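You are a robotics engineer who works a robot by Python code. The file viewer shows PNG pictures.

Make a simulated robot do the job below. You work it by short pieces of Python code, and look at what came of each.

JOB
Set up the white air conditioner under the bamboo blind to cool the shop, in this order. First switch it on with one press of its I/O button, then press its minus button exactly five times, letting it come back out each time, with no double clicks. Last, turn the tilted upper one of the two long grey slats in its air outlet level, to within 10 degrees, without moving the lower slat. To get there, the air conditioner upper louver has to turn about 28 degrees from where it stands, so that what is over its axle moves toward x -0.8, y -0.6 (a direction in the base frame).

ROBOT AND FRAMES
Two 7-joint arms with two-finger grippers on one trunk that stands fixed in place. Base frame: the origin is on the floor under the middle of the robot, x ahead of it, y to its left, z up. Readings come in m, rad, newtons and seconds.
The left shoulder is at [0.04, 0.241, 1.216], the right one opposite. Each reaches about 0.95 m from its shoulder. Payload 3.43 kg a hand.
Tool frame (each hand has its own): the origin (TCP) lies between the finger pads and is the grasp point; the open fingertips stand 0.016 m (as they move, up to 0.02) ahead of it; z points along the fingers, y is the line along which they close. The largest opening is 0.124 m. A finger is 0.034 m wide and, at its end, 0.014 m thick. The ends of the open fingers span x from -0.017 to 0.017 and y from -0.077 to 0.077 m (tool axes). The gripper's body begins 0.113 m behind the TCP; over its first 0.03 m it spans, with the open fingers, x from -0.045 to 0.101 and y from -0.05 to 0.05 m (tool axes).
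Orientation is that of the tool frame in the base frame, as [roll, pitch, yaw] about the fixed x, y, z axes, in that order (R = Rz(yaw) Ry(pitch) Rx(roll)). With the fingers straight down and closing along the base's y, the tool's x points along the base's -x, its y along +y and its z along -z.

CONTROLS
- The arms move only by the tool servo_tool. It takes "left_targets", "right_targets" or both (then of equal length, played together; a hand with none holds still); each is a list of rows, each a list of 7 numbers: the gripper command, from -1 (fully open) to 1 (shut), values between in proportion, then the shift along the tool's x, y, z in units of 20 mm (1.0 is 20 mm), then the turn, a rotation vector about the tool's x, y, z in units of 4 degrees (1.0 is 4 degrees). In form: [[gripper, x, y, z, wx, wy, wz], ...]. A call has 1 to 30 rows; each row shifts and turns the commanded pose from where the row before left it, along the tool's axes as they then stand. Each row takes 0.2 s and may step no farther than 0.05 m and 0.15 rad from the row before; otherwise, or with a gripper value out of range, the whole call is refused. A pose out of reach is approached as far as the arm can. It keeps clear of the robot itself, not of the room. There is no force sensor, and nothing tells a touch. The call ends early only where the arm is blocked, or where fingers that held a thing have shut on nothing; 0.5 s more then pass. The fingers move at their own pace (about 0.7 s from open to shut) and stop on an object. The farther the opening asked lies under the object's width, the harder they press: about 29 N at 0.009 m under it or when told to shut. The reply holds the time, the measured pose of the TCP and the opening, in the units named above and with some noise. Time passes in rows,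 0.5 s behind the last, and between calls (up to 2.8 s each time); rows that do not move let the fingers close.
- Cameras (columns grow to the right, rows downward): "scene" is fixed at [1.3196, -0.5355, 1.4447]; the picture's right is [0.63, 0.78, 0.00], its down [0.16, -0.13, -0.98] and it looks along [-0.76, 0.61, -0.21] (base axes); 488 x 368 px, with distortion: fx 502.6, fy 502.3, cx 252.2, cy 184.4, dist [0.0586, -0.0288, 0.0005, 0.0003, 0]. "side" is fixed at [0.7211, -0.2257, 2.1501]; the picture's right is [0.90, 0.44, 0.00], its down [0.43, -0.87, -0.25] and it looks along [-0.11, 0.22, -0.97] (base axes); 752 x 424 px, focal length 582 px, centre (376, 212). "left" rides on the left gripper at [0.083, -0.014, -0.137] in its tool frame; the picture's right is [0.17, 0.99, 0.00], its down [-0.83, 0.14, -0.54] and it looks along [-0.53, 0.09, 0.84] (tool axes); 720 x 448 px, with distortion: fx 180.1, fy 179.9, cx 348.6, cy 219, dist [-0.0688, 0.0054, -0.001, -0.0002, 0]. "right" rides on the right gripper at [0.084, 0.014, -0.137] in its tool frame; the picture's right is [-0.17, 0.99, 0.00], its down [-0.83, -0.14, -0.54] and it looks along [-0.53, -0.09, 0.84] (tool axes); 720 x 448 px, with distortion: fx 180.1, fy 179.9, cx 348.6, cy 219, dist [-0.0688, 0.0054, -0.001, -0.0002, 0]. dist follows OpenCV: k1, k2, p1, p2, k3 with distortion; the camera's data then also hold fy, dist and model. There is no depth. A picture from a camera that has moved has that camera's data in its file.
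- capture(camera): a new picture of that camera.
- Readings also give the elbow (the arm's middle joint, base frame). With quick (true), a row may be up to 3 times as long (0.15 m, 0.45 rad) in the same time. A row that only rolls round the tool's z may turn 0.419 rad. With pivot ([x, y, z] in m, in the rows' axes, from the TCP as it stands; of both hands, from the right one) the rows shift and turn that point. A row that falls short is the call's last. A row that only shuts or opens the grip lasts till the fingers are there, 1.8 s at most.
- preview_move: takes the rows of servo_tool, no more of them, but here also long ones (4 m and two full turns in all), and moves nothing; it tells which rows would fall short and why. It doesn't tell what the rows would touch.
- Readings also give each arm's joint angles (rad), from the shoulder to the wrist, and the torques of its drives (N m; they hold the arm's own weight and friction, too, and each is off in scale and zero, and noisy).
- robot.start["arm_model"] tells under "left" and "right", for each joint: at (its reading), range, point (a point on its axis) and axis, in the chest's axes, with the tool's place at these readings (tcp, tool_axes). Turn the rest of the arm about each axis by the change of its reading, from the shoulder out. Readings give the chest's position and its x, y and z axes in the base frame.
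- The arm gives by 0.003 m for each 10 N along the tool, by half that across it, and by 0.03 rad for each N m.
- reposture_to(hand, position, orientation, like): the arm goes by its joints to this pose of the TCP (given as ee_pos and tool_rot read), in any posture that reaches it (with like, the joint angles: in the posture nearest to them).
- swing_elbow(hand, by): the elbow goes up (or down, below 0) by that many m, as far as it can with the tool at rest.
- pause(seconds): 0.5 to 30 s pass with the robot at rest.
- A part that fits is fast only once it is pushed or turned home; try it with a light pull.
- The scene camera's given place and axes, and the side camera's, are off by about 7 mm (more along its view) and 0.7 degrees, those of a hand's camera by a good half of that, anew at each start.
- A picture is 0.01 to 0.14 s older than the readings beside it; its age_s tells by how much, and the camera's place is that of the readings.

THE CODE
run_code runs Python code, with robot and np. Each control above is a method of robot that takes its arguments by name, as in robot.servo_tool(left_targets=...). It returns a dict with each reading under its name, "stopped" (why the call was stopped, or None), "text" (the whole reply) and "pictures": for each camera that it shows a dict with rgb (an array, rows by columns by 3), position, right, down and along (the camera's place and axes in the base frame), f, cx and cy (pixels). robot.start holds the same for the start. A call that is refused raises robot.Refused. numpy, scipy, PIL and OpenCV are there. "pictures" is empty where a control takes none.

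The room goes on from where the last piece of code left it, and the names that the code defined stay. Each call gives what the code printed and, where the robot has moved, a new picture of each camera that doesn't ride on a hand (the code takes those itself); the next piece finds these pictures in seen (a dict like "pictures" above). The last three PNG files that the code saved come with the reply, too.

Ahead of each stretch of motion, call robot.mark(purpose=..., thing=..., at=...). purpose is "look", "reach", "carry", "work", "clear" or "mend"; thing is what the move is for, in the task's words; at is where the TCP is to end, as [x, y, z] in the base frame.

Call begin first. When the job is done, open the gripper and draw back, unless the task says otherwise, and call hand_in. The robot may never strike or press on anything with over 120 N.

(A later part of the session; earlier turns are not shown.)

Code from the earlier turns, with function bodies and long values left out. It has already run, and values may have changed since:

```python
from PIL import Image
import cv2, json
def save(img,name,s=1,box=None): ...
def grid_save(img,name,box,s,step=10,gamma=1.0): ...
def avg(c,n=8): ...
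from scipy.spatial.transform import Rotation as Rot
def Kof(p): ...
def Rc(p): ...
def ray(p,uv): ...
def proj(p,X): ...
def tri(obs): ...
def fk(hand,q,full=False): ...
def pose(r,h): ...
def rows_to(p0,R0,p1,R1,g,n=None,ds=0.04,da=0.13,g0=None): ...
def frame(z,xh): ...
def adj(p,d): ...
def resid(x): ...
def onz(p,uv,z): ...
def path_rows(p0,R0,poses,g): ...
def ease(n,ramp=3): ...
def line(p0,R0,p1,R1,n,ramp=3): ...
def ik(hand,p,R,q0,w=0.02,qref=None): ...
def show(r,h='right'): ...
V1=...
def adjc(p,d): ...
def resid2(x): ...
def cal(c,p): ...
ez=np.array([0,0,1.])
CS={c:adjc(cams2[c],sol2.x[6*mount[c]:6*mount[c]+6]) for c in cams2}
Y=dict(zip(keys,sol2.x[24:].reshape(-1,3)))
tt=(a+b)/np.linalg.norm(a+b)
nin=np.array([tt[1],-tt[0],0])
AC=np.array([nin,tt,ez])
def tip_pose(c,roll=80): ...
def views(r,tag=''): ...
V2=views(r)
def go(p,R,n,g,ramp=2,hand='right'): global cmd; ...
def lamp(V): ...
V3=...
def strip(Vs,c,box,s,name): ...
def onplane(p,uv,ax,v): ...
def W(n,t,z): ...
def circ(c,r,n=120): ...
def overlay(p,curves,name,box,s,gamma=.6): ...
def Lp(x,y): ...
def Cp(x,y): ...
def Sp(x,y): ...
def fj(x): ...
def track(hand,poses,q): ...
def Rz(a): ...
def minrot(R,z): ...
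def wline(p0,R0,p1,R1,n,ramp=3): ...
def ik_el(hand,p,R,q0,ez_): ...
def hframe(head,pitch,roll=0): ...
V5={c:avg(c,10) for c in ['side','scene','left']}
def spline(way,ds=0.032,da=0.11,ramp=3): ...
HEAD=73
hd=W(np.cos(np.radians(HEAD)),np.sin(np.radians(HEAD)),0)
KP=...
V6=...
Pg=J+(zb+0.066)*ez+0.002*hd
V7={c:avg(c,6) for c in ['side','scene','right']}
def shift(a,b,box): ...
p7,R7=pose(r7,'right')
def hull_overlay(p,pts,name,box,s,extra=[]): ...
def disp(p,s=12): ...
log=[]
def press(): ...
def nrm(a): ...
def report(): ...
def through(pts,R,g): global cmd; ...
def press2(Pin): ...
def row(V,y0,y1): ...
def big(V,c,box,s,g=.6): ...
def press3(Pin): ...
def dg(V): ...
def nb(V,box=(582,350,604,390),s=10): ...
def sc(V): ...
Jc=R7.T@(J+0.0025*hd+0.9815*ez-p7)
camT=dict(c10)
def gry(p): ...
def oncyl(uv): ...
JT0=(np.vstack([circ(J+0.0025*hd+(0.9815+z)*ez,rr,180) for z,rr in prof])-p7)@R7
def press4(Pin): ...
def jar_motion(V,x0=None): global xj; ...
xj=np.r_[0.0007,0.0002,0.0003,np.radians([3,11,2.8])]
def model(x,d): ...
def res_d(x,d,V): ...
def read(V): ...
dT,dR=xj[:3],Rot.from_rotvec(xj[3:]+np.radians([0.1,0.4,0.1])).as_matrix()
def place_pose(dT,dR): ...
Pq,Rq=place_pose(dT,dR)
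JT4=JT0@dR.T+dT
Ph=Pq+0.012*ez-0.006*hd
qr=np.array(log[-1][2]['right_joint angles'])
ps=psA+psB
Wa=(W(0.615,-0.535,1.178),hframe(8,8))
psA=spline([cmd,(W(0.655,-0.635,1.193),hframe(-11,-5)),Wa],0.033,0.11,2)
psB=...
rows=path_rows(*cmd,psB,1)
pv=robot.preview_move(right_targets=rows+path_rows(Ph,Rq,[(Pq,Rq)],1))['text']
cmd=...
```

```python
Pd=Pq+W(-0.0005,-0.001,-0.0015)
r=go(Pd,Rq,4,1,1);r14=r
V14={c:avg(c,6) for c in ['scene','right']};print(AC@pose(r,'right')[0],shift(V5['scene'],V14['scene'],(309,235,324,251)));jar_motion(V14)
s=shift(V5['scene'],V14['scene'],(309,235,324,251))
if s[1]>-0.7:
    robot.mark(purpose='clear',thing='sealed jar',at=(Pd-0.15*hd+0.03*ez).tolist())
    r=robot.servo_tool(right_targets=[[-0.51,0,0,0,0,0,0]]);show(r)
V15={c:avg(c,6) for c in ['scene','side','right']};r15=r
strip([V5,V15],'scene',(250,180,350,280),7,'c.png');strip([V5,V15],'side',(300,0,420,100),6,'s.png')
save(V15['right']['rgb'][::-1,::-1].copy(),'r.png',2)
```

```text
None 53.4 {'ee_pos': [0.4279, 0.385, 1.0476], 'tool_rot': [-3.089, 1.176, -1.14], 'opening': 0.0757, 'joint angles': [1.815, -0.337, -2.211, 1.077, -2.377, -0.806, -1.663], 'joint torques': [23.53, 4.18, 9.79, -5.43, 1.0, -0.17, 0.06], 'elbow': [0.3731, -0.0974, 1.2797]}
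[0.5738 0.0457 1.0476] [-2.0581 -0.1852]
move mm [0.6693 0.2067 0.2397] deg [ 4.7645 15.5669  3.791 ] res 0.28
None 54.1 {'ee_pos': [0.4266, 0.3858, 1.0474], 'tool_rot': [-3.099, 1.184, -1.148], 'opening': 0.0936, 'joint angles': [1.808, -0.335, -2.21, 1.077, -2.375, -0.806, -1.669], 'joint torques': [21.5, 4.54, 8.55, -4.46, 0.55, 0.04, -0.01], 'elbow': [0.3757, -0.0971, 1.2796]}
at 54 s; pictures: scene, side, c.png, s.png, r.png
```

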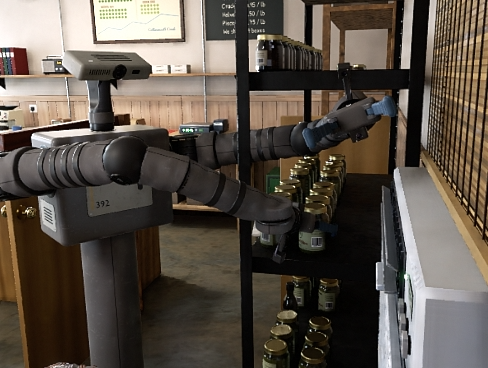

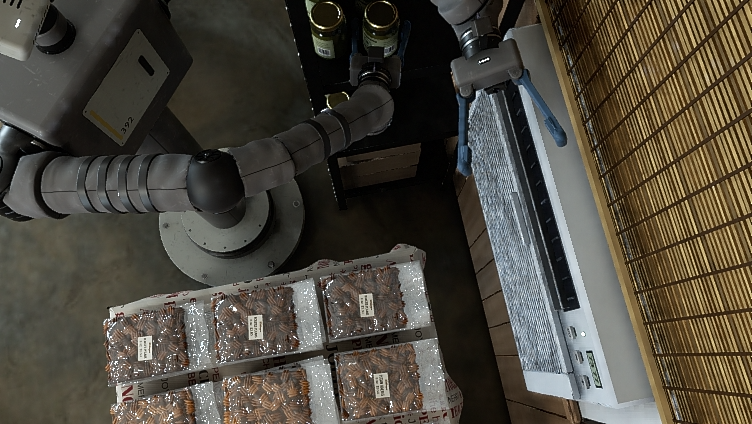

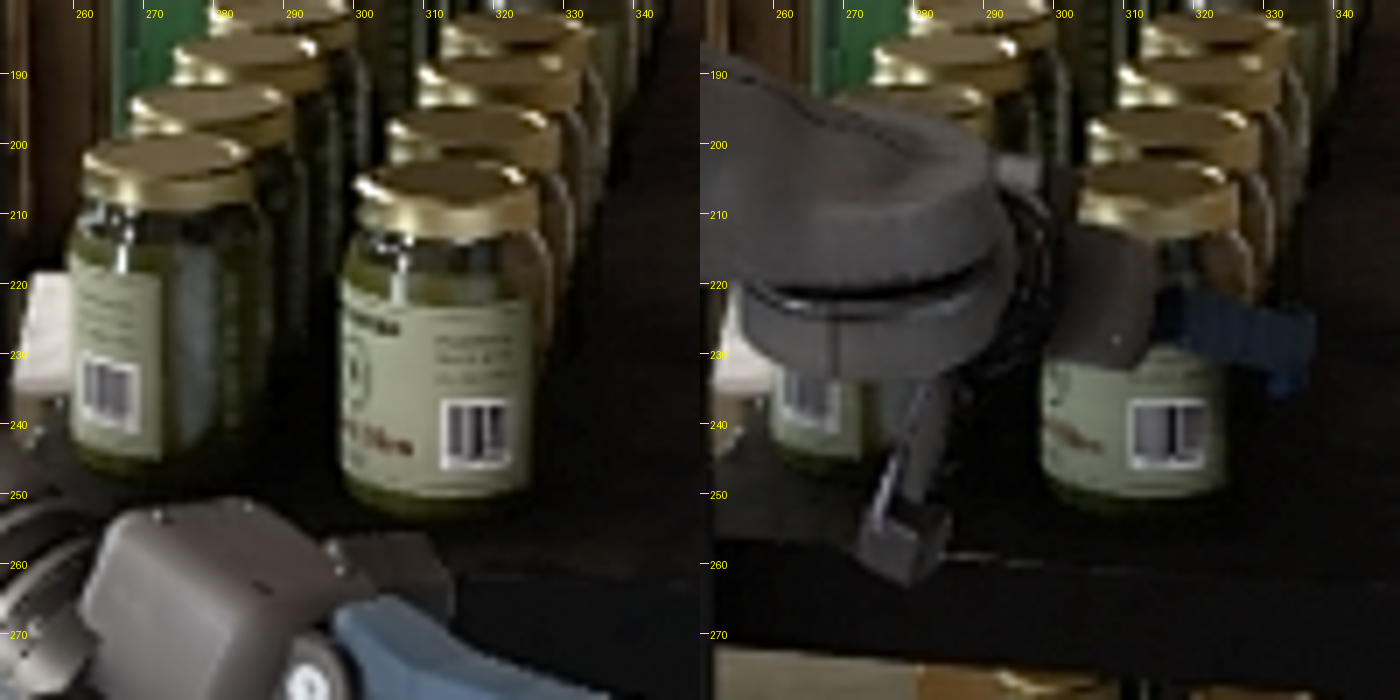

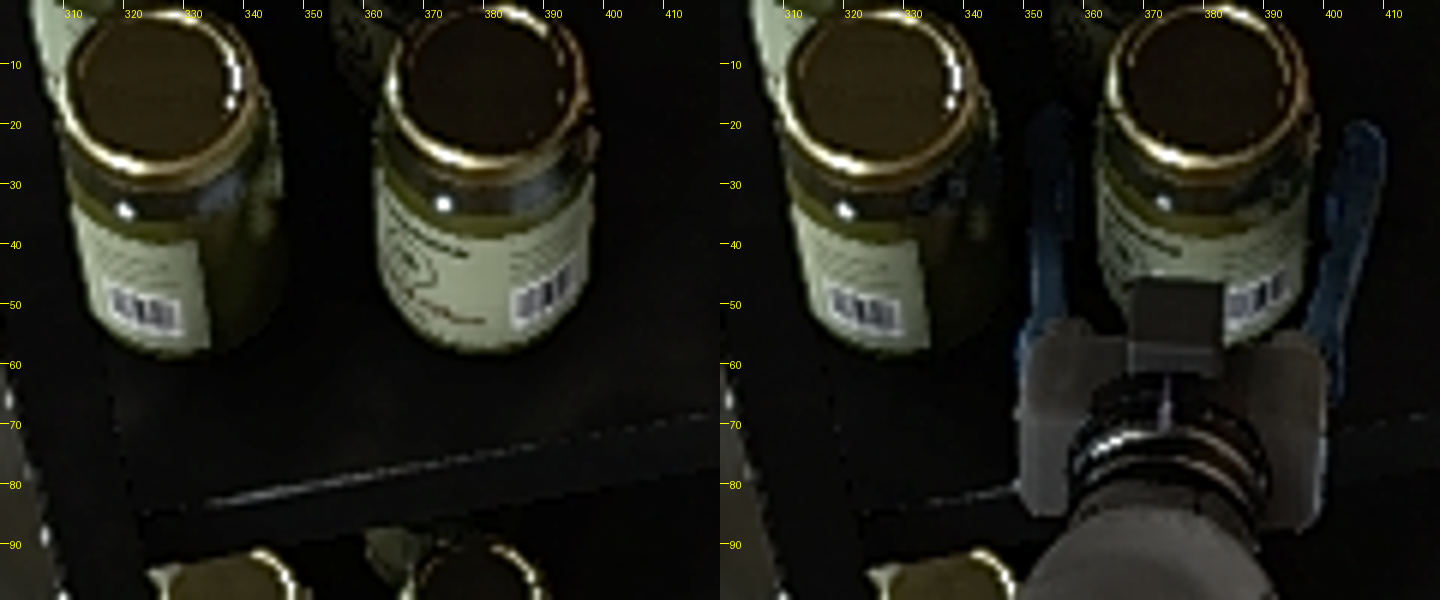

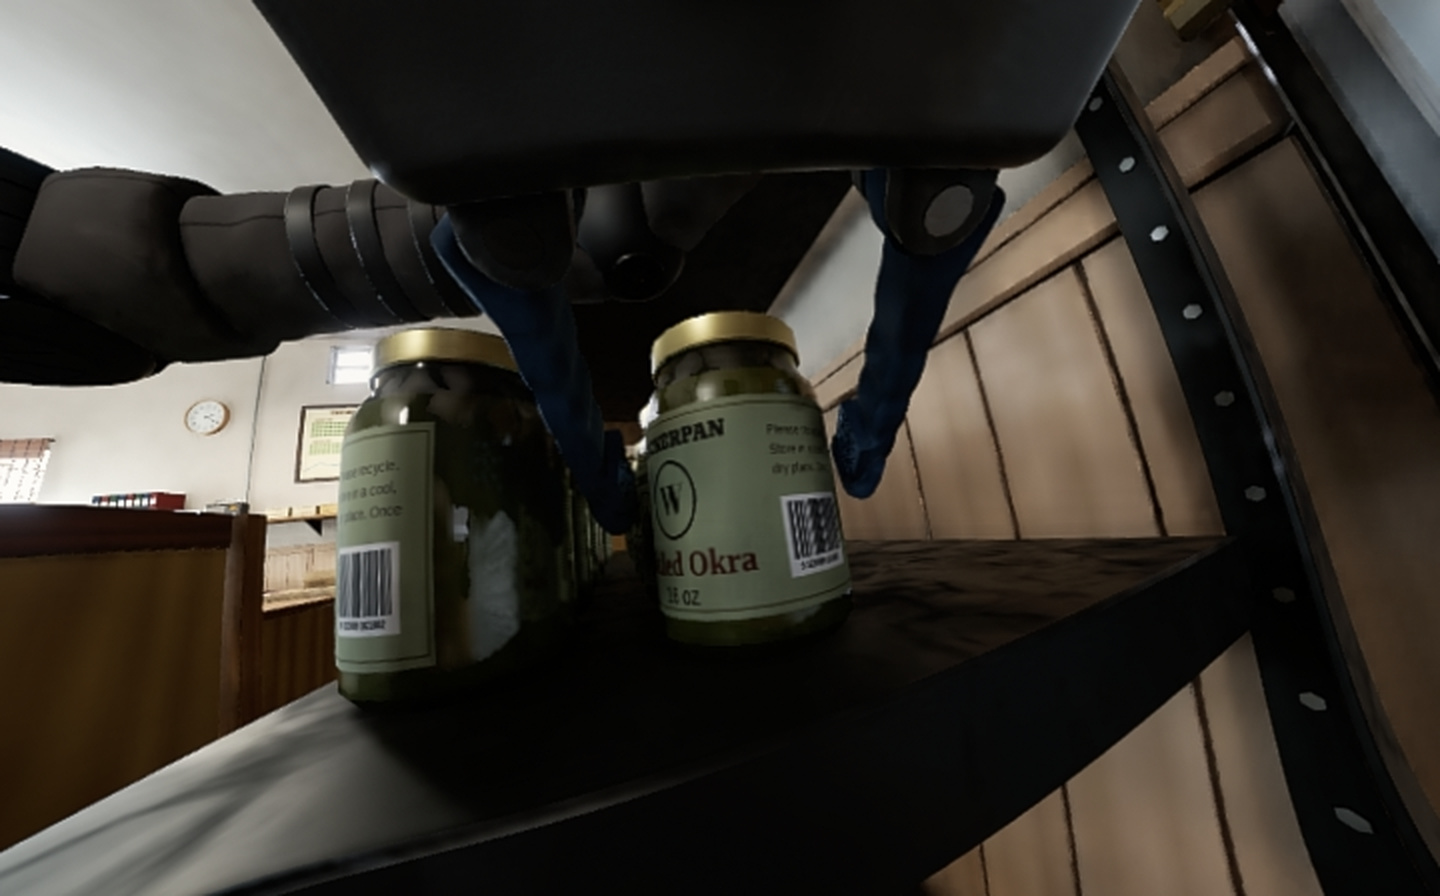

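```python
c1,c2,c3=[cal('right',V['right']) for V in (V1,V2,V3)]
for nm,o in dict(up_out_bot=[(c1,(462,157.5)),(c2,(498,170.3)),(CS['C'],(386,264.3))],up_in_bot=[(c1,(453.7,148)),(c2,(485.5,156)),(c3,(488,163)),(CS['C'],(396.5,271))],lo_out=[(c1,(421.5,153.7)),(c2,(442,163.7)),(CS['C'],(384,291.5))],out_bot=[(c1,(400,142)),(c2,(411.5,145))],out_top=[(c1,(479,149.3)),(CS['C'],(405.5,251))]).items():
    x,e=tri(o);print(nm,AC@x,e)
for uv in [(384,291),(396.5,291.5),(386.8,263),(397.3,269.5)]: print(uv,AC@onplane(CS['C'],uv,tt,-0.5972))
grid_save(V5['scene']['rgb'],'c.png',(372,245,412,300),18,5,.6)
grid_save(V5['scene']['rgb'],'d.png',(372,170,402,215),18,5,.6)
grid_save(V6['right']['rgb'],'r.png',(0,320,130,448),7,10,.6)
```

```text
up_out_bot [ 0.7416 -0.5978  1.205 ] [array([-0.3,  0.1]), array([ 0.5, -0.1]), array([0., 0.])]
up_in_bot [ 0.7546 -0.5983  1.1978] [array([-0.8,  0.2]), array([-0.2, -0.2]), array([0.6, 0.1]), array([ 0. , -0.4])]
lo_out [ 0.7404 -0.5977  1.168 ] [array([-0.3,  0.3]), array([ 0.2, -0.3]), array([ 0. , -0.2])]
out_bot [ 0.7649 -0.6048  1.1459] [array([-0.2,  0.2]), array([ 0.3, -0.2])]
out_top [ 0.764  -0.6032  1.2257] [array([ 0.7, -0.1]), array([0.1, 0.5])]
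(384, 291) [ 0.7403 -0.5972  1.1683]
(396.5, 291.5) [ 0.7557 -0.5972  1.1691]
(386.8, 263) [ 0.7425 -0.5972  1.2066]
(397.3, 269.5) [ 0.7555 -0.5972  1.1989]
at 54 s; pictures: c.png, d.png, r.png
```

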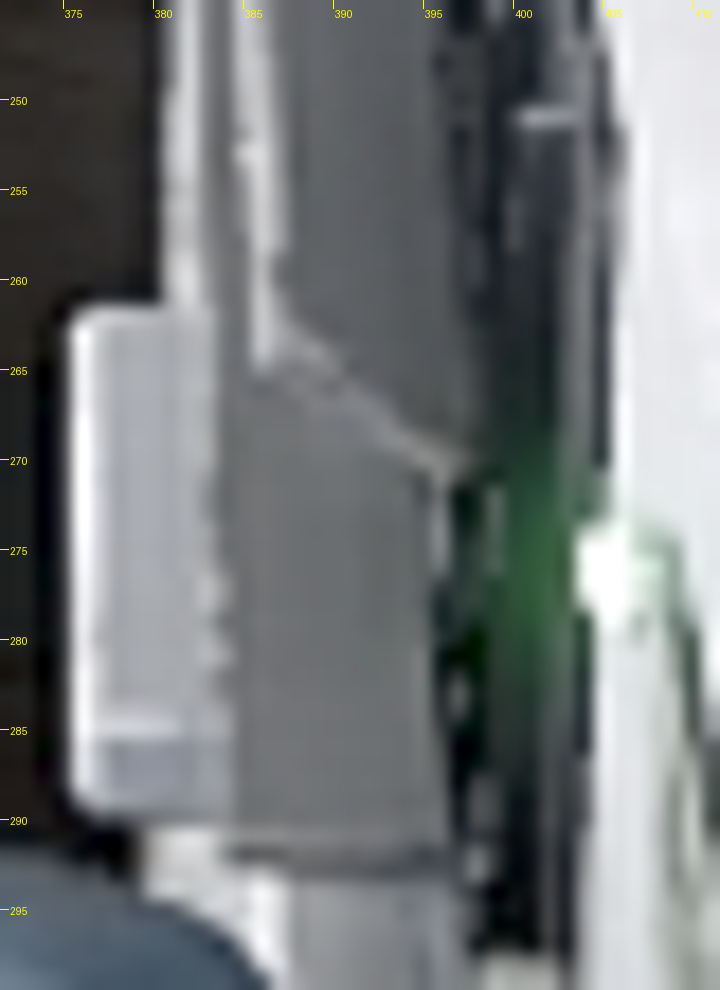

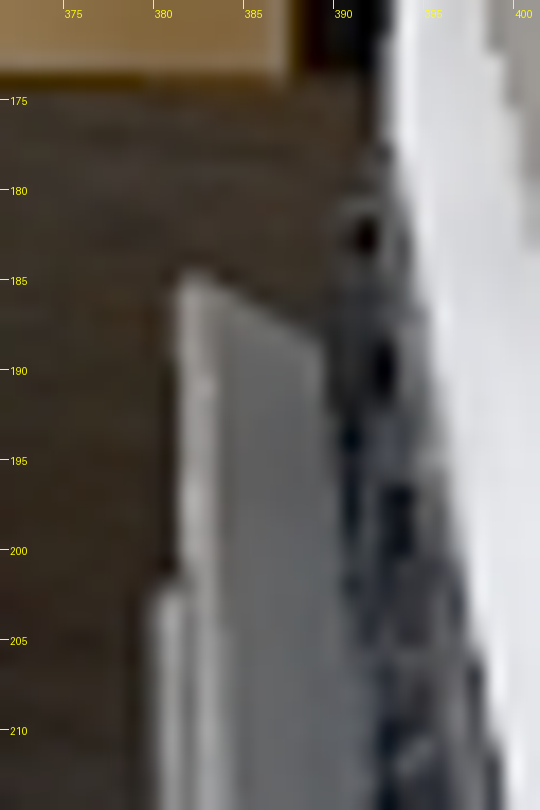

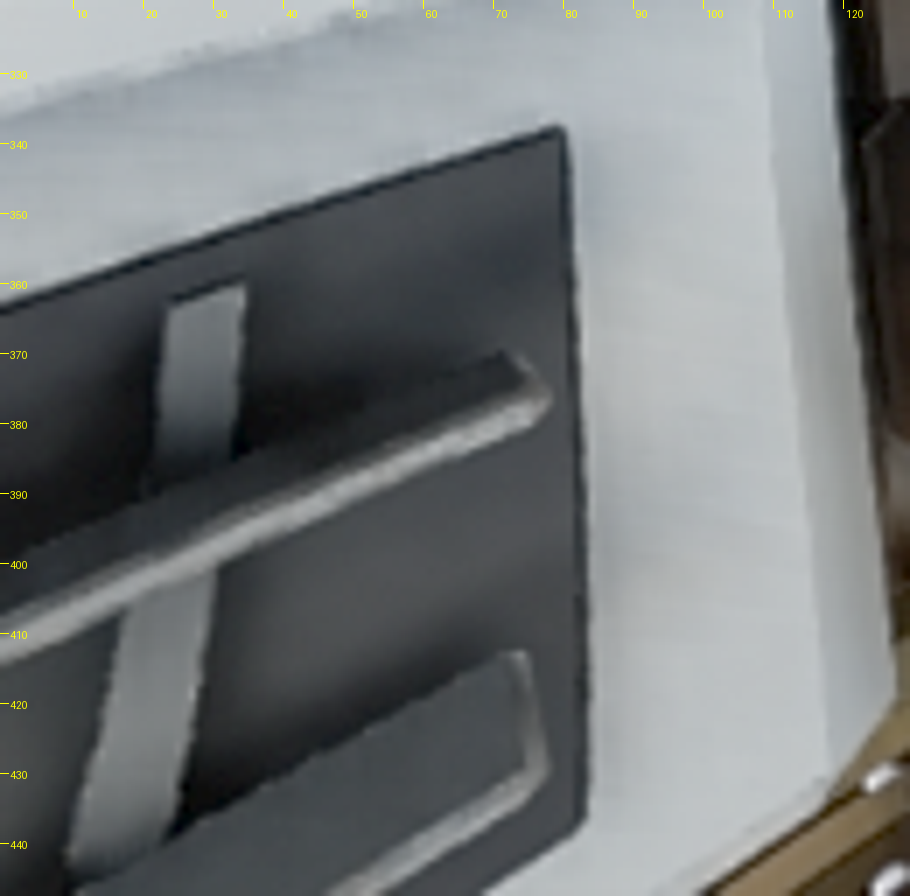

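```python
Rs=hframe(0,10);corner=np.array([0.011,0,0.011])
Ps=W(0.7405,-0.51,1.2068+0.006+0.007)-Rs@corner
way=[cmd,(Pd-0.055*hd+0.010*ez+0.001*nin,Rq),(Pd-0.15*hd+0.03*ez+0.012*nin,Rz(-7)@Rq),(W(0.57,-0.34,1.135),hframe(36,16)),(Ps+W(-0.07,0.015,-0.006),hframe(6,10.5)),(Ps,Rs)]
ps=spline(way,0.036,0.11);print(len(ps))
qr=np.array(r15['right_joint angles'])
KP2=KP.copy();KP2[:4,1]*=0.062/0.077;KP2[:4,2]=0.018
for (p,R),(q,e1,e2) in zip(ps,track('right',ps,qr)):
    k=(p+KP2@R.T)@AC.T;pts=fk('right',q,True)[2]
    print((AC@p).round(3),'tips',k[:4].min(0).round(3),k[:4].max(0).round(3),'body',k[4:].max(0).round(3),'wr',(AC@pts[5]).round(2),q.round(2))
rows=path_rows(*cmd,ps,-0.51);pv=robot.preview_move(right_targets=rows+path_rows(Ps,Rs,[(Ps-0.013*ez,Rs)],-0.51))['text'];print(pv)
```

```text
22
[0.571 0.038 1.049] tips [0.514 0.031 1.025] [0.637 0.077 1.059] body [ 0.594 -0.033  1.134] wr [ 0.51 -0.18  1.14] [ 1.82 -0.31 -2.21  1.1  -2.38 -0.81 -1.68]
[0.566 0.021 1.052] tips [0.509 0.014 1.028] [0.632 0.06  1.062] body [ 0.589 -0.05   1.137] wr [ 0.5  -0.2   1.14] [ 1.83 -0.27 -2.21  1.14 -2.38 -0.82 -1.68]
[ 0.559 -0.004  1.057] tips [ 0.502 -0.011  1.033] [0.625 0.035 1.067] body [ 0.582 -0.075  1.142] wr [ 0.5  -0.22  1.15] [ 1.84 -0.21 -2.21  1.18 -2.38 -0.83 -1.69]
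[ 0.551 -0.038  1.064] tips [ 0.495 -0.047  1.04 ] [0.617 0.002 1.074] body [ 0.571 -0.107  1.15 ] wr [ 0.48 -0.25  1.16] [ 1.87 -0.13 -2.22  1.26 -2.38 -0.82 -1.72]
[ 0.544 -0.072  1.072] tips [ 0.49  -0.084  1.048] [ 0.61  -0.029  1.082] body [ 0.56  -0.137  1.157] wr [ 0.47 -0.28  1.17] [ 1.9  -0.05 -2.23  1.34 -2.38 -0.78 -1.74]
[ 0.541 -0.107  1.079] tips [ 0.488 -0.122  1.055] [ 0.607 -0.061  1.089] body [ 0.55  -0.166  1.164] wr [ 0.45 -0.31  1.17] [ 1.93  0.03 -2.23  1.41 -2.37 -0.74 -1.77]
[ 0.54  -0.141  1.085] tips [ 0.49  -0.16   1.062] [ 0.605 -0.092  1.095] body [ 0.542 -0.196  1.17 ] wr [ 0.43 -0.34  1.18] [ 1.94  0.11 -2.24  1.45 -2.36 -0.71 -1.79]
[ 0.541 -0.175  1.091] tips [ 0.494 -0.199  1.068] [ 0.606 -0.123  1.101] body [ 0.536 -0.225  1.174] wr [ 0.42 -0.37  1.18] [ 1.95  0.17 -2.25  1.48 -2.36 -0.68 -1.81]
[ 0.544 -0.21   1.097] tips [ 0.5   -0.237  1.074] [ 0.608 -0.155  1.107] body [ 0.532 -0.254  1.179] wr [ 0.41 -0.4   1.18] [ 1.95  0.23 -2.25  1.49 -2.34 -0.65 -1.82]
[ 0.549 -0.244  1.104] tips [ 0.509 -0.275  1.082] [ 0.611 -0.187  1.115] body [ 0.528 -0.282  1.184] wr [ 0.4  -0.42  1.18] [ 1.95  0.28 -2.26  1.5  -2.33 -0.62 -1.83]
[ 0.556 -0.278  1.113] tips [ 0.52  -0.313  1.091] [ 0.616 -0.219  1.124] body [ 0.526 -0.309  1.191] wr [ 0.39 -0.44  1.19] [ 1.95  0.33 -2.25  1.49 -2.32 -0.59 -1.85]
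[ 0.563 -0.313  1.124] tips [ 0.533 -0.352  1.102] [ 0.62  -0.251  1.135] body [ 0.523 -0.336  1.2  ] wr [ 0.38 -0.46  1.2 ] [ 1.96  0.37 -2.25  1.48 -2.3  -0.54 -1.86]
[ 0.572 -0.347  1.138] tips [ 0.547 -0.391  1.117] [ 0.625 -0.284  1.15 ] body [ 0.521 -0.361  1.212] wr [ 0.38 -0.48  1.2 ] [ 1.96  0.41 -2.23  1.47 -2.28 -0.49 -1.88]
[ 0.581 -0.381  1.156] tips [ 0.562 -0.429  1.135] [ 0.63  -0.317  1.168] body [ 0.52  -0.385  1.228] wr [ 0.37 -0.5   1.22] [ 1.97  0.44 -2.21  1.46 -2.27 -0.41 -1.91]
[ 0.592 -0.414  1.174] tips [ 0.58  -0.465  1.154] [ 0.636 -0.348  1.187] body [ 0.52  -0.407  1.244] wr [ 0.37 -0.51  1.23] [ 1.97  0.46 -2.19  1.43 -2.25 -0.33 -1.93]
[ 0.606 -0.443  1.193] tips [ 0.601 -0.498  1.173] [ 0.645 -0.378  1.206] body [ 0.525 -0.426  1.261] wr [ 0.38 -0.52  1.25] [ 1.97  0.46 -2.16  1.39 -2.24 -0.25 -1.96]
[ 0.624 -0.469  1.21 ] tips [ 0.625 -0.526  1.189] [ 0.658 -0.404  1.223] body [ 0.536 -0.441  1.276] wr [ 0.39 -0.52  1.26] [ 1.96  0.43 -2.13  1.32 -2.23 -0.17 -1.97]
[ 0.648 -0.488  1.222] tips [ 0.654 -0.548  1.202] [ 0.677 -0.424  1.236] body [ 0.553 -0.453  1.288] wr [ 0.41 -0.52  1.27] [ 1.95  0.38 -2.12  1.22 -2.22 -0.12 -1.97]
[ 0.678 -0.501  1.23 ] tips [ 0.688 -0.561  1.21 ] [ 0.703 -0.437  1.243] body [ 0.579 -0.458  1.294] wr [ 0.44 -0.52  1.27] [ 1.94  0.28 -2.16  1.07 -2.2  -0.12 -1.92]
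[ 0.704 -0.506  1.232] tips [ 0.716 -0.568  1.212] [ 0.727 -0.443  1.245] body [ 0.603 -0.46   1.296] wr [ 0.46 -0.52  1.27] [ 1.93  0.17 -2.24  0.93 -2.18 -0.16 -1.82]
[ 0.722 -0.509  1.232] tips [ 0.736 -0.571  1.212] [ 0.744 -0.447  1.246] body [ 0.62  -0.46   1.296] wr [ 0.48 -0.51  1.28] [ 1.92  0.09 -2.32  0.8  -2.17 -0.2  -1.72]
[ 0.732 -0.51   1.233] tips [ 0.746 -0.572  1.213] [ 0.752 -0.448  1.246] body [ 0.628 -0.46   1.296] wr [ 0.49 -0.51  1.28] [ 1.91  0.04 -2.37  0.73 -2.16 -0.22 -1.65]
every row is in reach
at 54 s; pictures: scene, side
```

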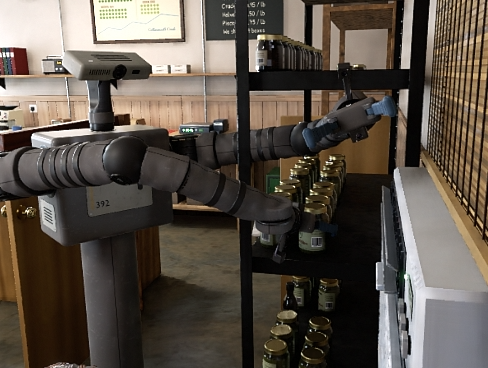

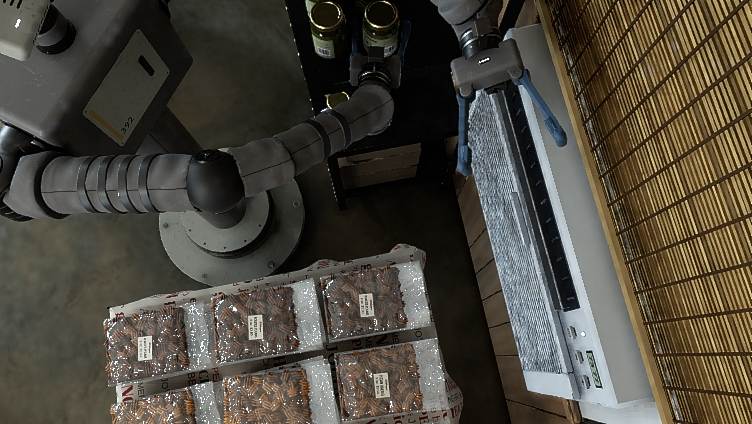

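```python
Ps=Ps+0.001*ez;way[-1]=(Ps,Rs);ps=spline(way,0.036,0.11)
robot.mark(purpose='reach',thing='upper slat in the air outlet',at=Ps.tolist())
r=robot.servo_tool(right_targets=path_rows(*cmd,ps,-0.51));cmd=(Ps,Rs);show(r);r16=r
V16={c:avg(c,10) for c in ['scene','side','right']}
pb,Rb=pose(r,'right');print(AC@(pb-Ps),Rot.from_matrix(Rs@Rb.T).as_rotvec())
tips=[np.array([pb+Rb@np.array([x,sy*0.055,0.011]) for x in(-.011,.011)]) for sy in(-1,1)];print([v@AC.T for v in tips])
def slat(a,t,z=1.2022):
    c,s=np.cos(np.radians(a)),np.sin(np.radians(a))
    return np.array([W(0.7483+u*c+v*s,t,z-u*s+v*c) for u,v in [(-.008,-.0012),(-.008,.0012),(.008,.0012),(.008,-.0012),(-.008,-.0012)]])
overlay(cal('scene',V16['scene']),tips+[slat(28,-0.565),slat(28,-0.455)],'c.png',(350,190,420,300),10,.6)
overlay(cal('right',V16['right']),tips+[slat(28,-0.565),slat(28,-0.455)],'r.png',(220,110,500,270),5,.7)
grid_save(V16['side']['rgb'],'s.png',(480,190,600,320),7,10,.7)
```

```text
None 59.0 {'ee_pos': [0.8894, 0.0408, 1.2333], 'tool_rot': [3.124, 1.396, -2.502], 'opening': 0.0936, 'joint angles': [1.918, 0.038, -2.384, 0.733, -2.14, -0.232, -1.653], 'joint torques': [28.62, 2.28, 5.74, -6.72, 0.2, 0.0, 0.0], 'elbow': [0.3939, -0.2346, 1.3197]}
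[-0.0005  0.0019 -0.0002] [-0.0023 -0.0021 -0.0037]
[array([[ 0.7441, -0.5631,  1.2421],
       [ 0.7402, -0.563 ,  1.2204]]), array([[ 0.7436, -0.4531,  1.2424],
       [ 0.7398, -0.453 ,  1.2207]])]
at 59 s; pictures: scene, side, c.png, r.png, s.png
```

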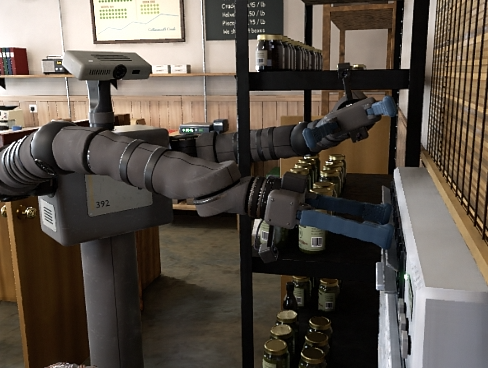

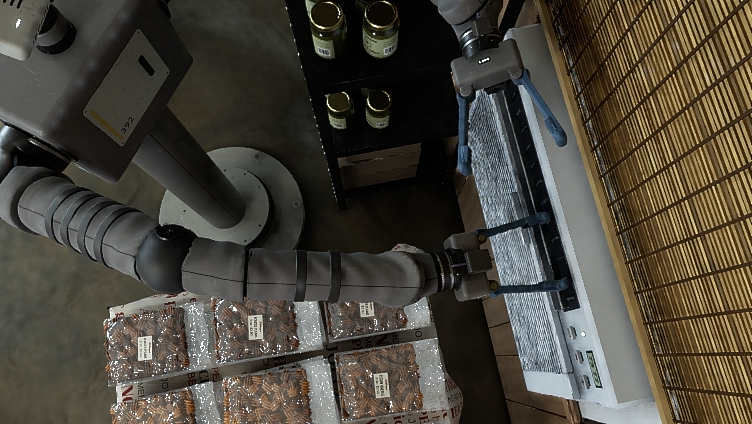

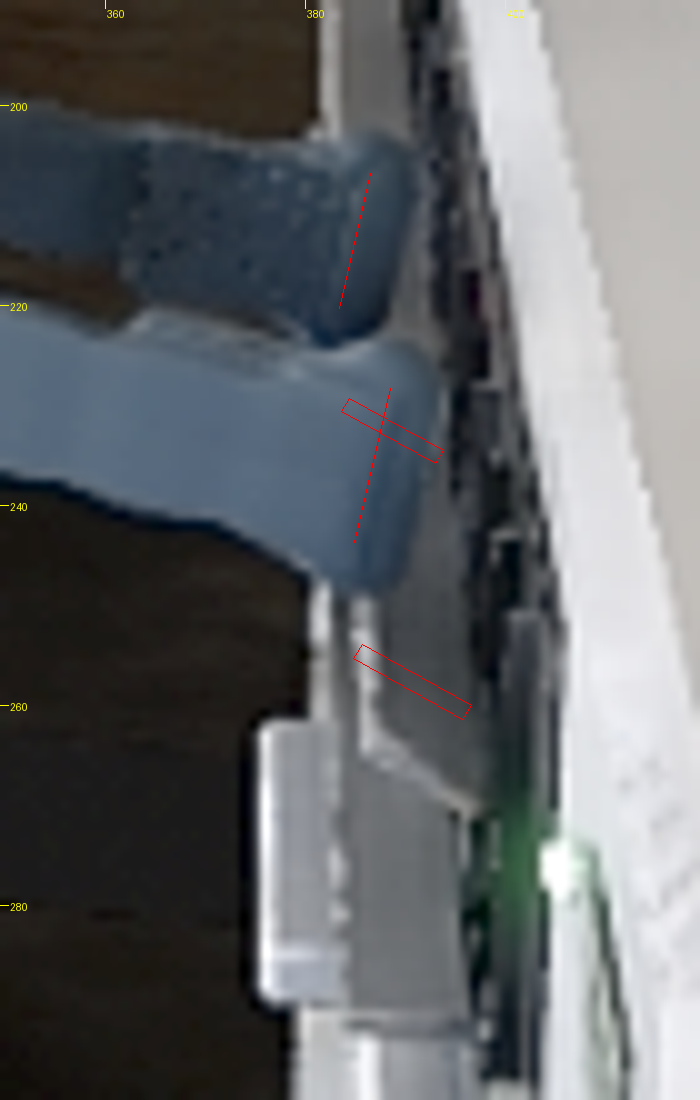

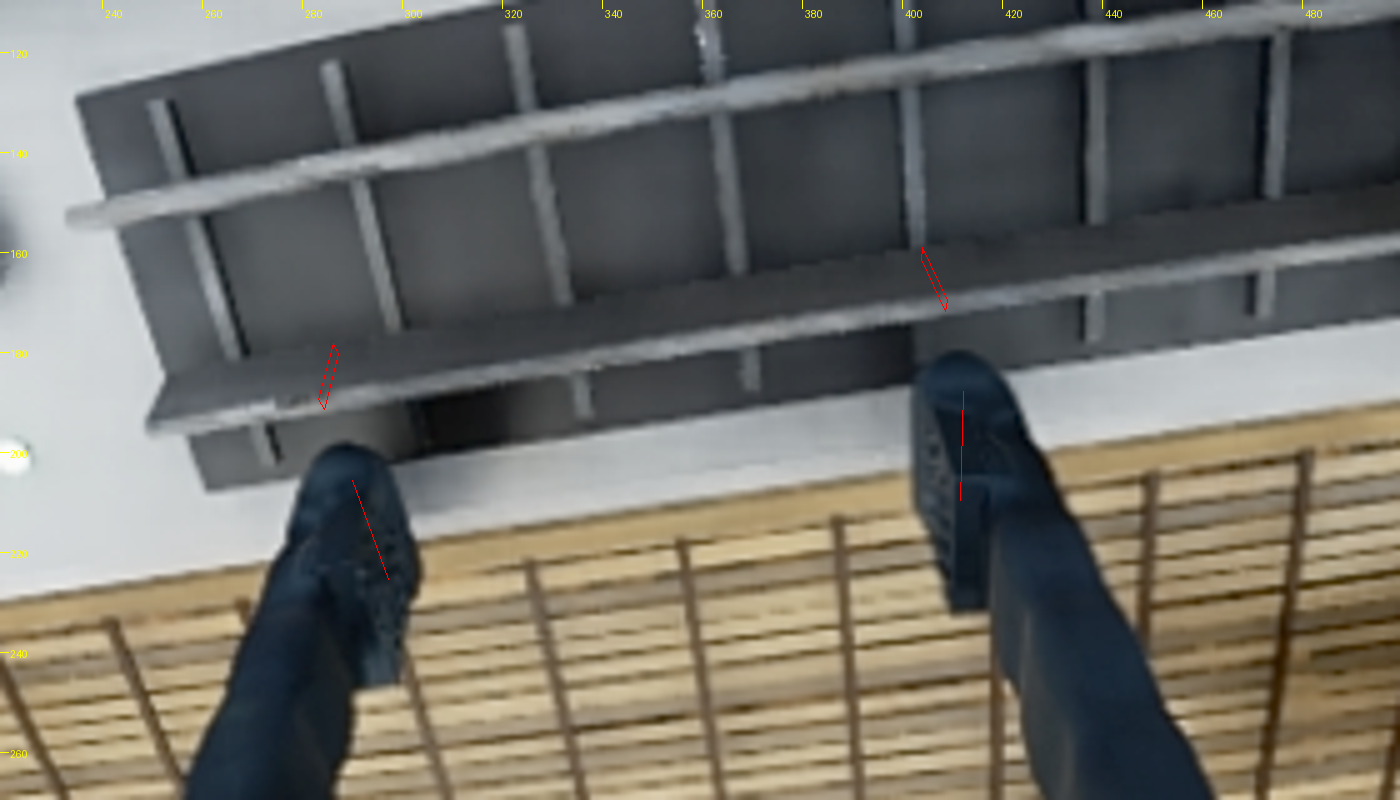

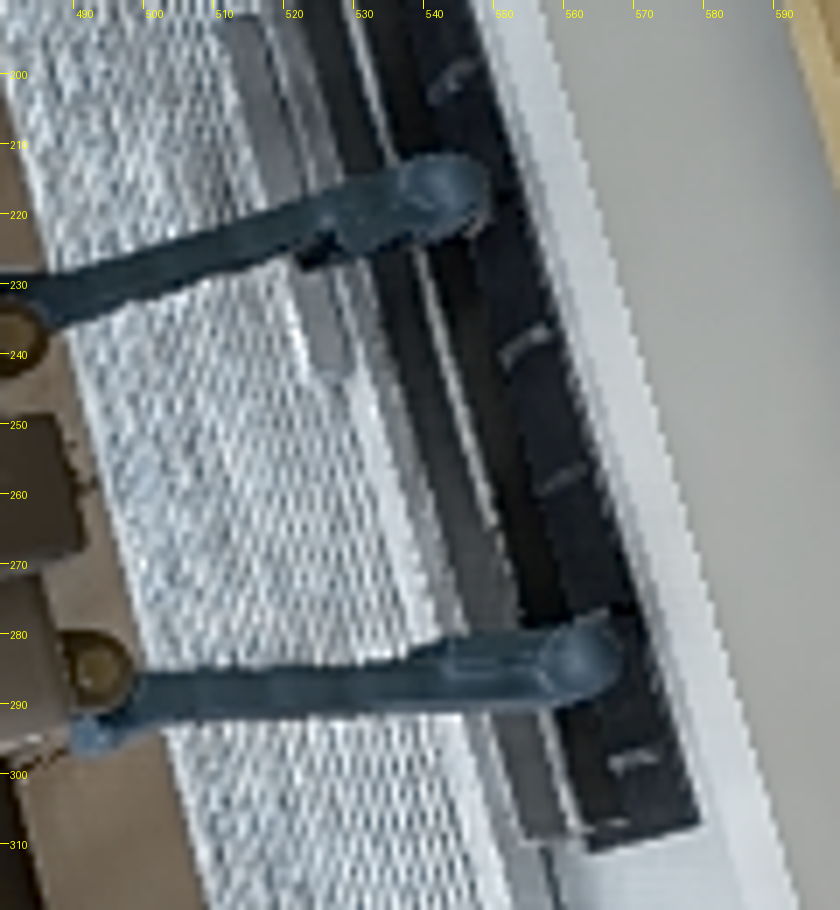

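```python
from scipy.ndimage import map_coordinates
robot.mark(purpose='work',thing='upper slat in the air outlet',at=(Ps-0.0105*ez).tolist())
r=go(Ps+W(0.0005,0,-0.009),Rs,4,-0.51,1);r17=r
V17={c:avg(c,10) for c in ['scene','side','right']};print(AC@(pose(r,'right')[0]-pb))
def unwarp(V,n=0.7405,t0=-0.45,t1=-0.61):
    p=cal('right',V['right']);T,Z=np.meshgrid(np.arange(t0,t1,-0.0003),np.arange(1.23,1.155,-0.0001))
    uv=proj(p,np.c_[np.full(T.size,n),T.ravel(),Z.ravel()]@AC).astype(np.float32).reshape(*T.shape,2)
    return cv2.remap((255*(p['rgb']/255.)**.7).astype(np.uint8),uv[...,0],uv[...,1],cv2.INTER_CUBIC)
def slat_report(Vs):
    Image.fromarray(np.hstack([unwarp(V) for V in Vs])).save('r.png')
    Image.fromarray(np.hstack([big(V,'scene',(376,240,406,300),14) for V in Vs])).save('c.png')
slat_report([V16,V17])
```

```text
None 60.2 {'ee_pos': [0.8914, 0.04, 1.2255], 'tool_rot': [-3.141, 1.397, -2.486], 'opening': 0.0936, 'joint angles': [1.899, 0.04, -2.365, 0.724, -2.142, -0.227, -1.681], 'joint torques': [25.78, 2.04, 5.1, -5.88, 0.05, 0.22, 0.11], 'elbow': [0.3935, -0.236, 1.3146]}
[ 0.0011 -0.0019 -0.0078]
at 60 s; pictures: scene, side, r.png, c.png
```

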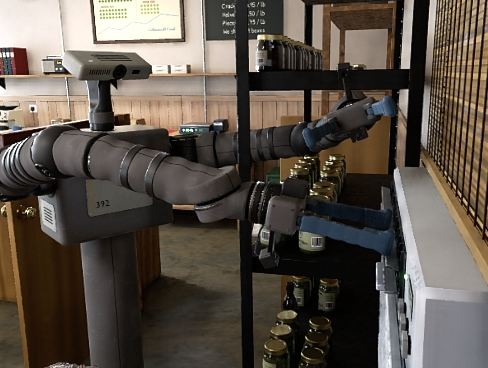

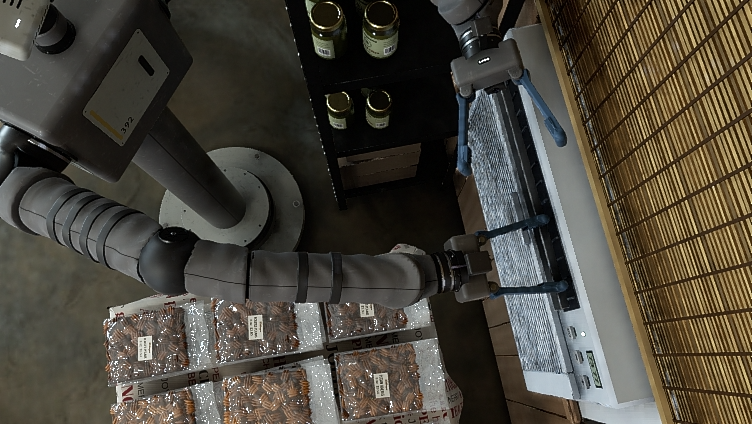

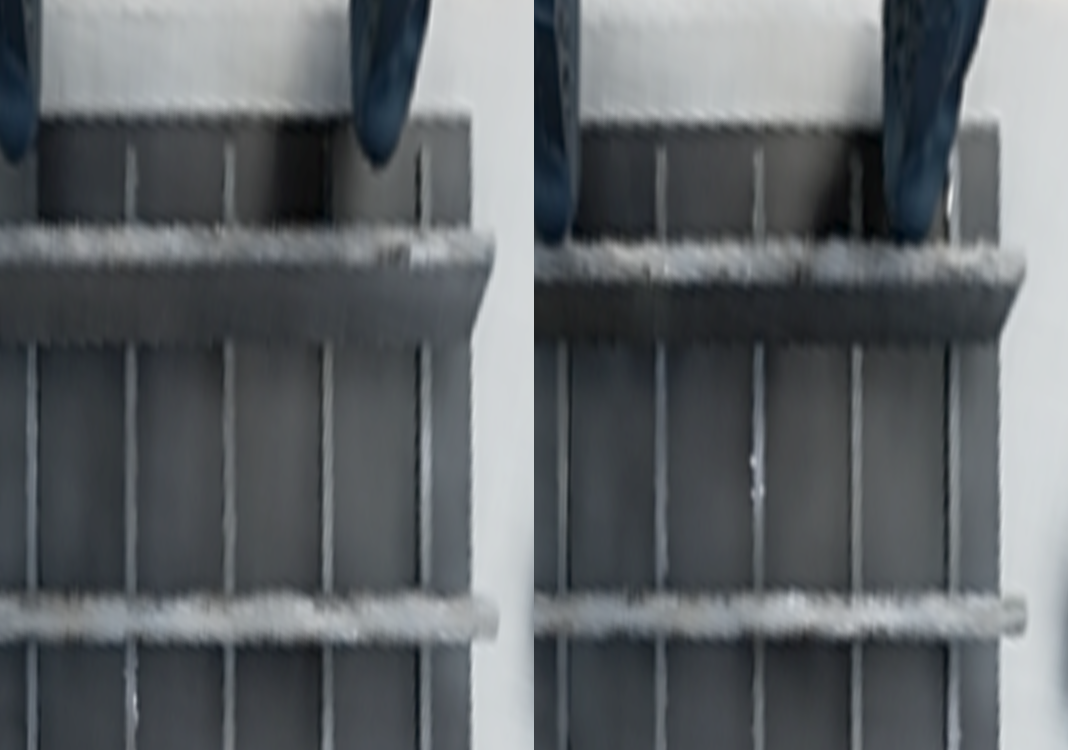

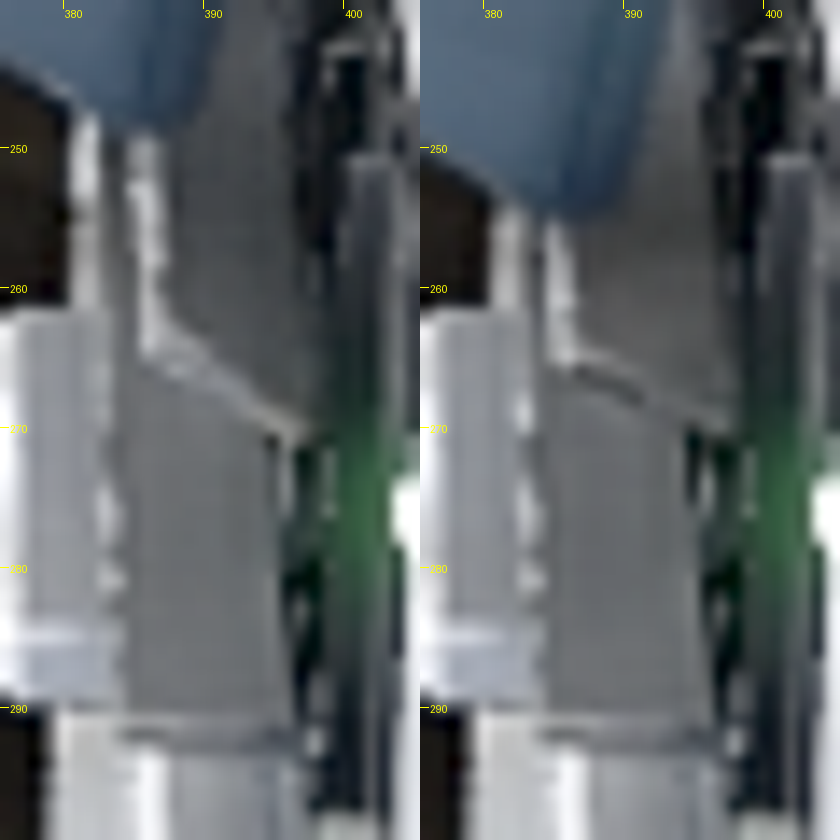

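```python
robot.mark(purpose='work',thing='upper slat in the air outlet',at=(cmd[0]-0.0034*ez).tolist())
r=go(cmd[0]+W(0,0,-0.0034),Rs,3,-0.51,0);r18=r
V18={c:avg(c,10) for c in ['scene','side','right']};print(AC@(pose(r,'right')[0]-pb))
slat_report([V16,V17,V18])
for V in [V16,V17,V18]: print(AC@cal('right',V['right'])['position'])
```

```text
None 61.9 {'ee_pos': [0.8919, 0.0398, 1.2203], 'tool_rot': [3.136, 1.396, -2.487], 'opening': 0.0941, 'joint angles': [1.888, 0.04, -2.358, 0.721, -2.142, -0.225, -1.689], 'joint torques': [27.39, 0.66, 5.62, -6.39, 0.1, -0.2, 0.15], 'elbow': [0.3952, -0.2332, 1.3073]}
[ 0.0014 -0.0023 -0.013 ]
[ 0.5859 -0.4998  1.1786]
[ 0.5878 -0.4998  1.1707]
[ 0.5878 -0.5015  1.1667]
at 62 s; pictures: scene, side, r.png, c.png
```

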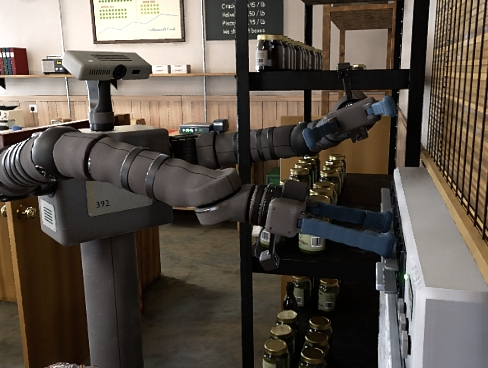

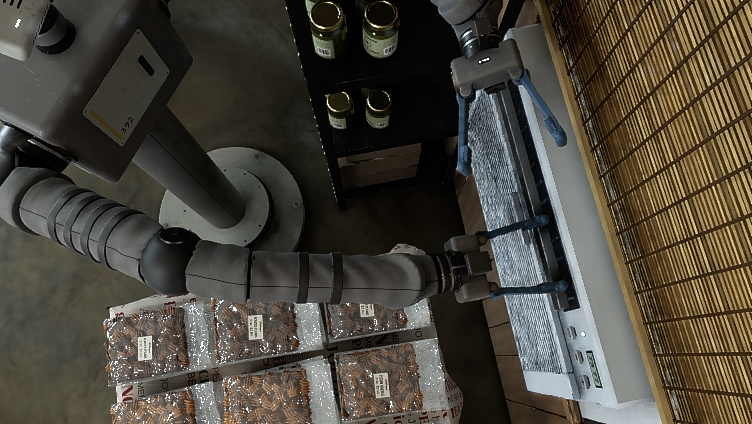

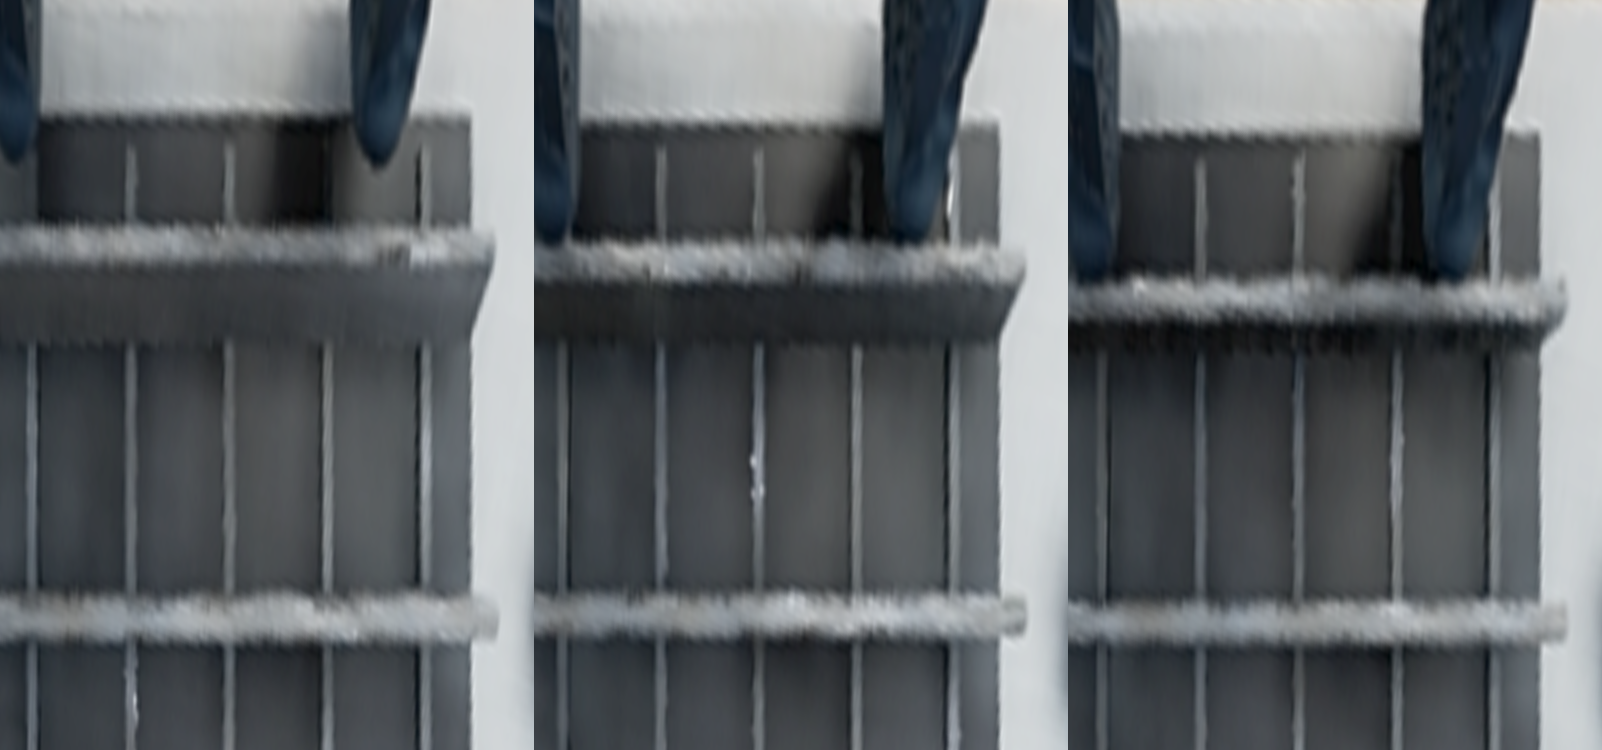

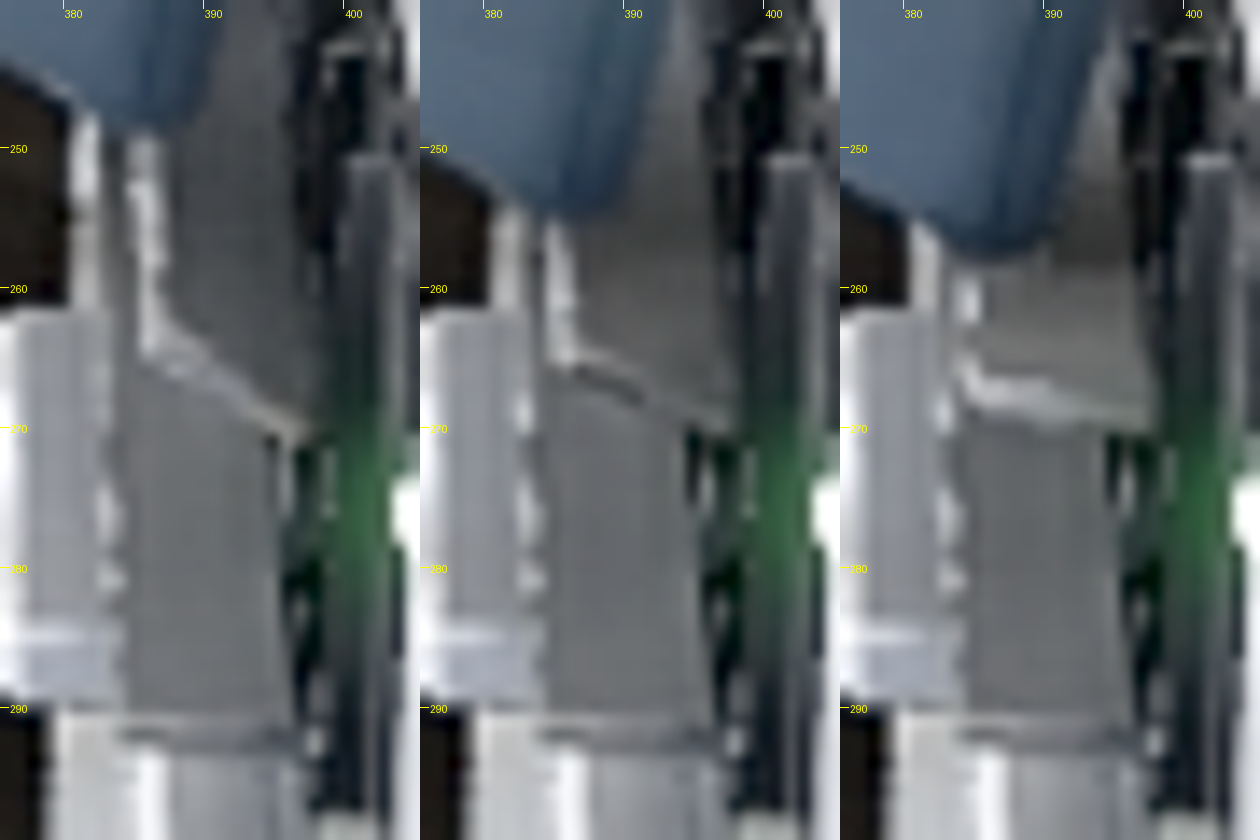

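```python
robot.mark(purpose='work',thing='upper slat in the air outlet',at=(cmd[0]-0.0008*ez).tolist())
r=go(cmd[0]+W(0,0,-0.0008),Rs,1,-0.51,0);r19=r
V19={c:avg(c,10) for c in ['scene','right']}
Pe=cmd[0]+W(-0.15,-0.02,0.012)
ps=spline([cmd,(cmd[0]+W(-0.006,0,0.006),Rs),(cmd[0]+W(-0.04,-0.003,0.014),Rs),(Pe,Rs)],0.03,0.1,3)
print([(AC@(p-cmd[0])).round(4) for p,R in ps])
rows=path_rows(*cmd,ps,[-0.51]*3+[-1]*(len(ps)-3));pv=robot.preview_move(right_targets=rows)['text'];print(pv)
if pv.startswith('every'):
    robot.mark(purpose='clear',thing='upper slat in the air outlet',at=Pe.tolist())
    r=robot.servo_tool(right_targets=rows);cmd=(Pe,Rs);show(r);show(r,'left');r20=r
    V20={c:avg(c,10) for c in ['scene','side','right']}
    slat_report([V16,V19,V20]);print([AC@cal('right',V['right'])['position'] for V in (V19,V20)])
    save(V20['right']['rgb'][60:330,150:600][::-1,::-1].copy(),'d.png',3)
```

```text
None 62.4 {'ee_pos': [0.8914, 0.0403, 1.2199], 'tool_rot': [-3.141, 1.396, -2.487], 'opening': 0.0941, 'joint angles': [1.888, 0.044, -2.351, 0.724, -2.142, -0.222, -1.7], 'joint torques': [26.96, 1.38, 5.76, -5.61, 0.07, -0.09, 0.02], 'elbow': [0.3953, -0.2336, 1.3064]}
[array([-0.0045,  0.    ,  0.0047]), array([-0.0153, -0.0005,  0.011 ]), array([-0.0349, -0.0024,  0.0139]), array([-0.0618, -0.0058,  0.0143]), array([-0.0877, -0.0096,  0.0141]), array([-0.1129, -0.0136,  0.0134]), array([-0.1315, -0.0168,  0.0127]), array([-0.1438, -0.0189,  0.0123]), array([-0.15 , -0.02 ,  0.012])]
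every row is in reach
None 64.7 {'ee_pos': [0.7838, -0.0645, 1.2325], 'tool_rot': [3.125, 1.396, -2.502], 'opening': 0.1236, 'joint angles': [1.88, 0.627, -1.885, 1.492, -2.503, 0.195, -2.023], 'joint torques': [24.8, -1.69, 11.28, -2.61, -0.2, -0.46, 0.04], 'elbow': [0.3425, -0.4341, 1.3038]}
None 64.7 {'ee_pos': [0.7652, 0.1193, 1.3646], 'tool_rot': [-1.496, -1.181, -2.56], 'opening': 0.1241, 'joint angles': [1.721, 0.724, -1.414, 1.283, 2.709, -0.492, 1.953], 'joint torques': [20.29, -0.64, 9.05, 0.25, 0.32, 0.68, -0.13], 'elbow': [0.3311, 0.4602, 1.2662]}
[array([ 0.5877, -0.5009,  1.1662]), array([ 0.438 , -0.5188,  1.1776])]
at 65 s; pictures: scene, side, r.png, c.png, d.png
```

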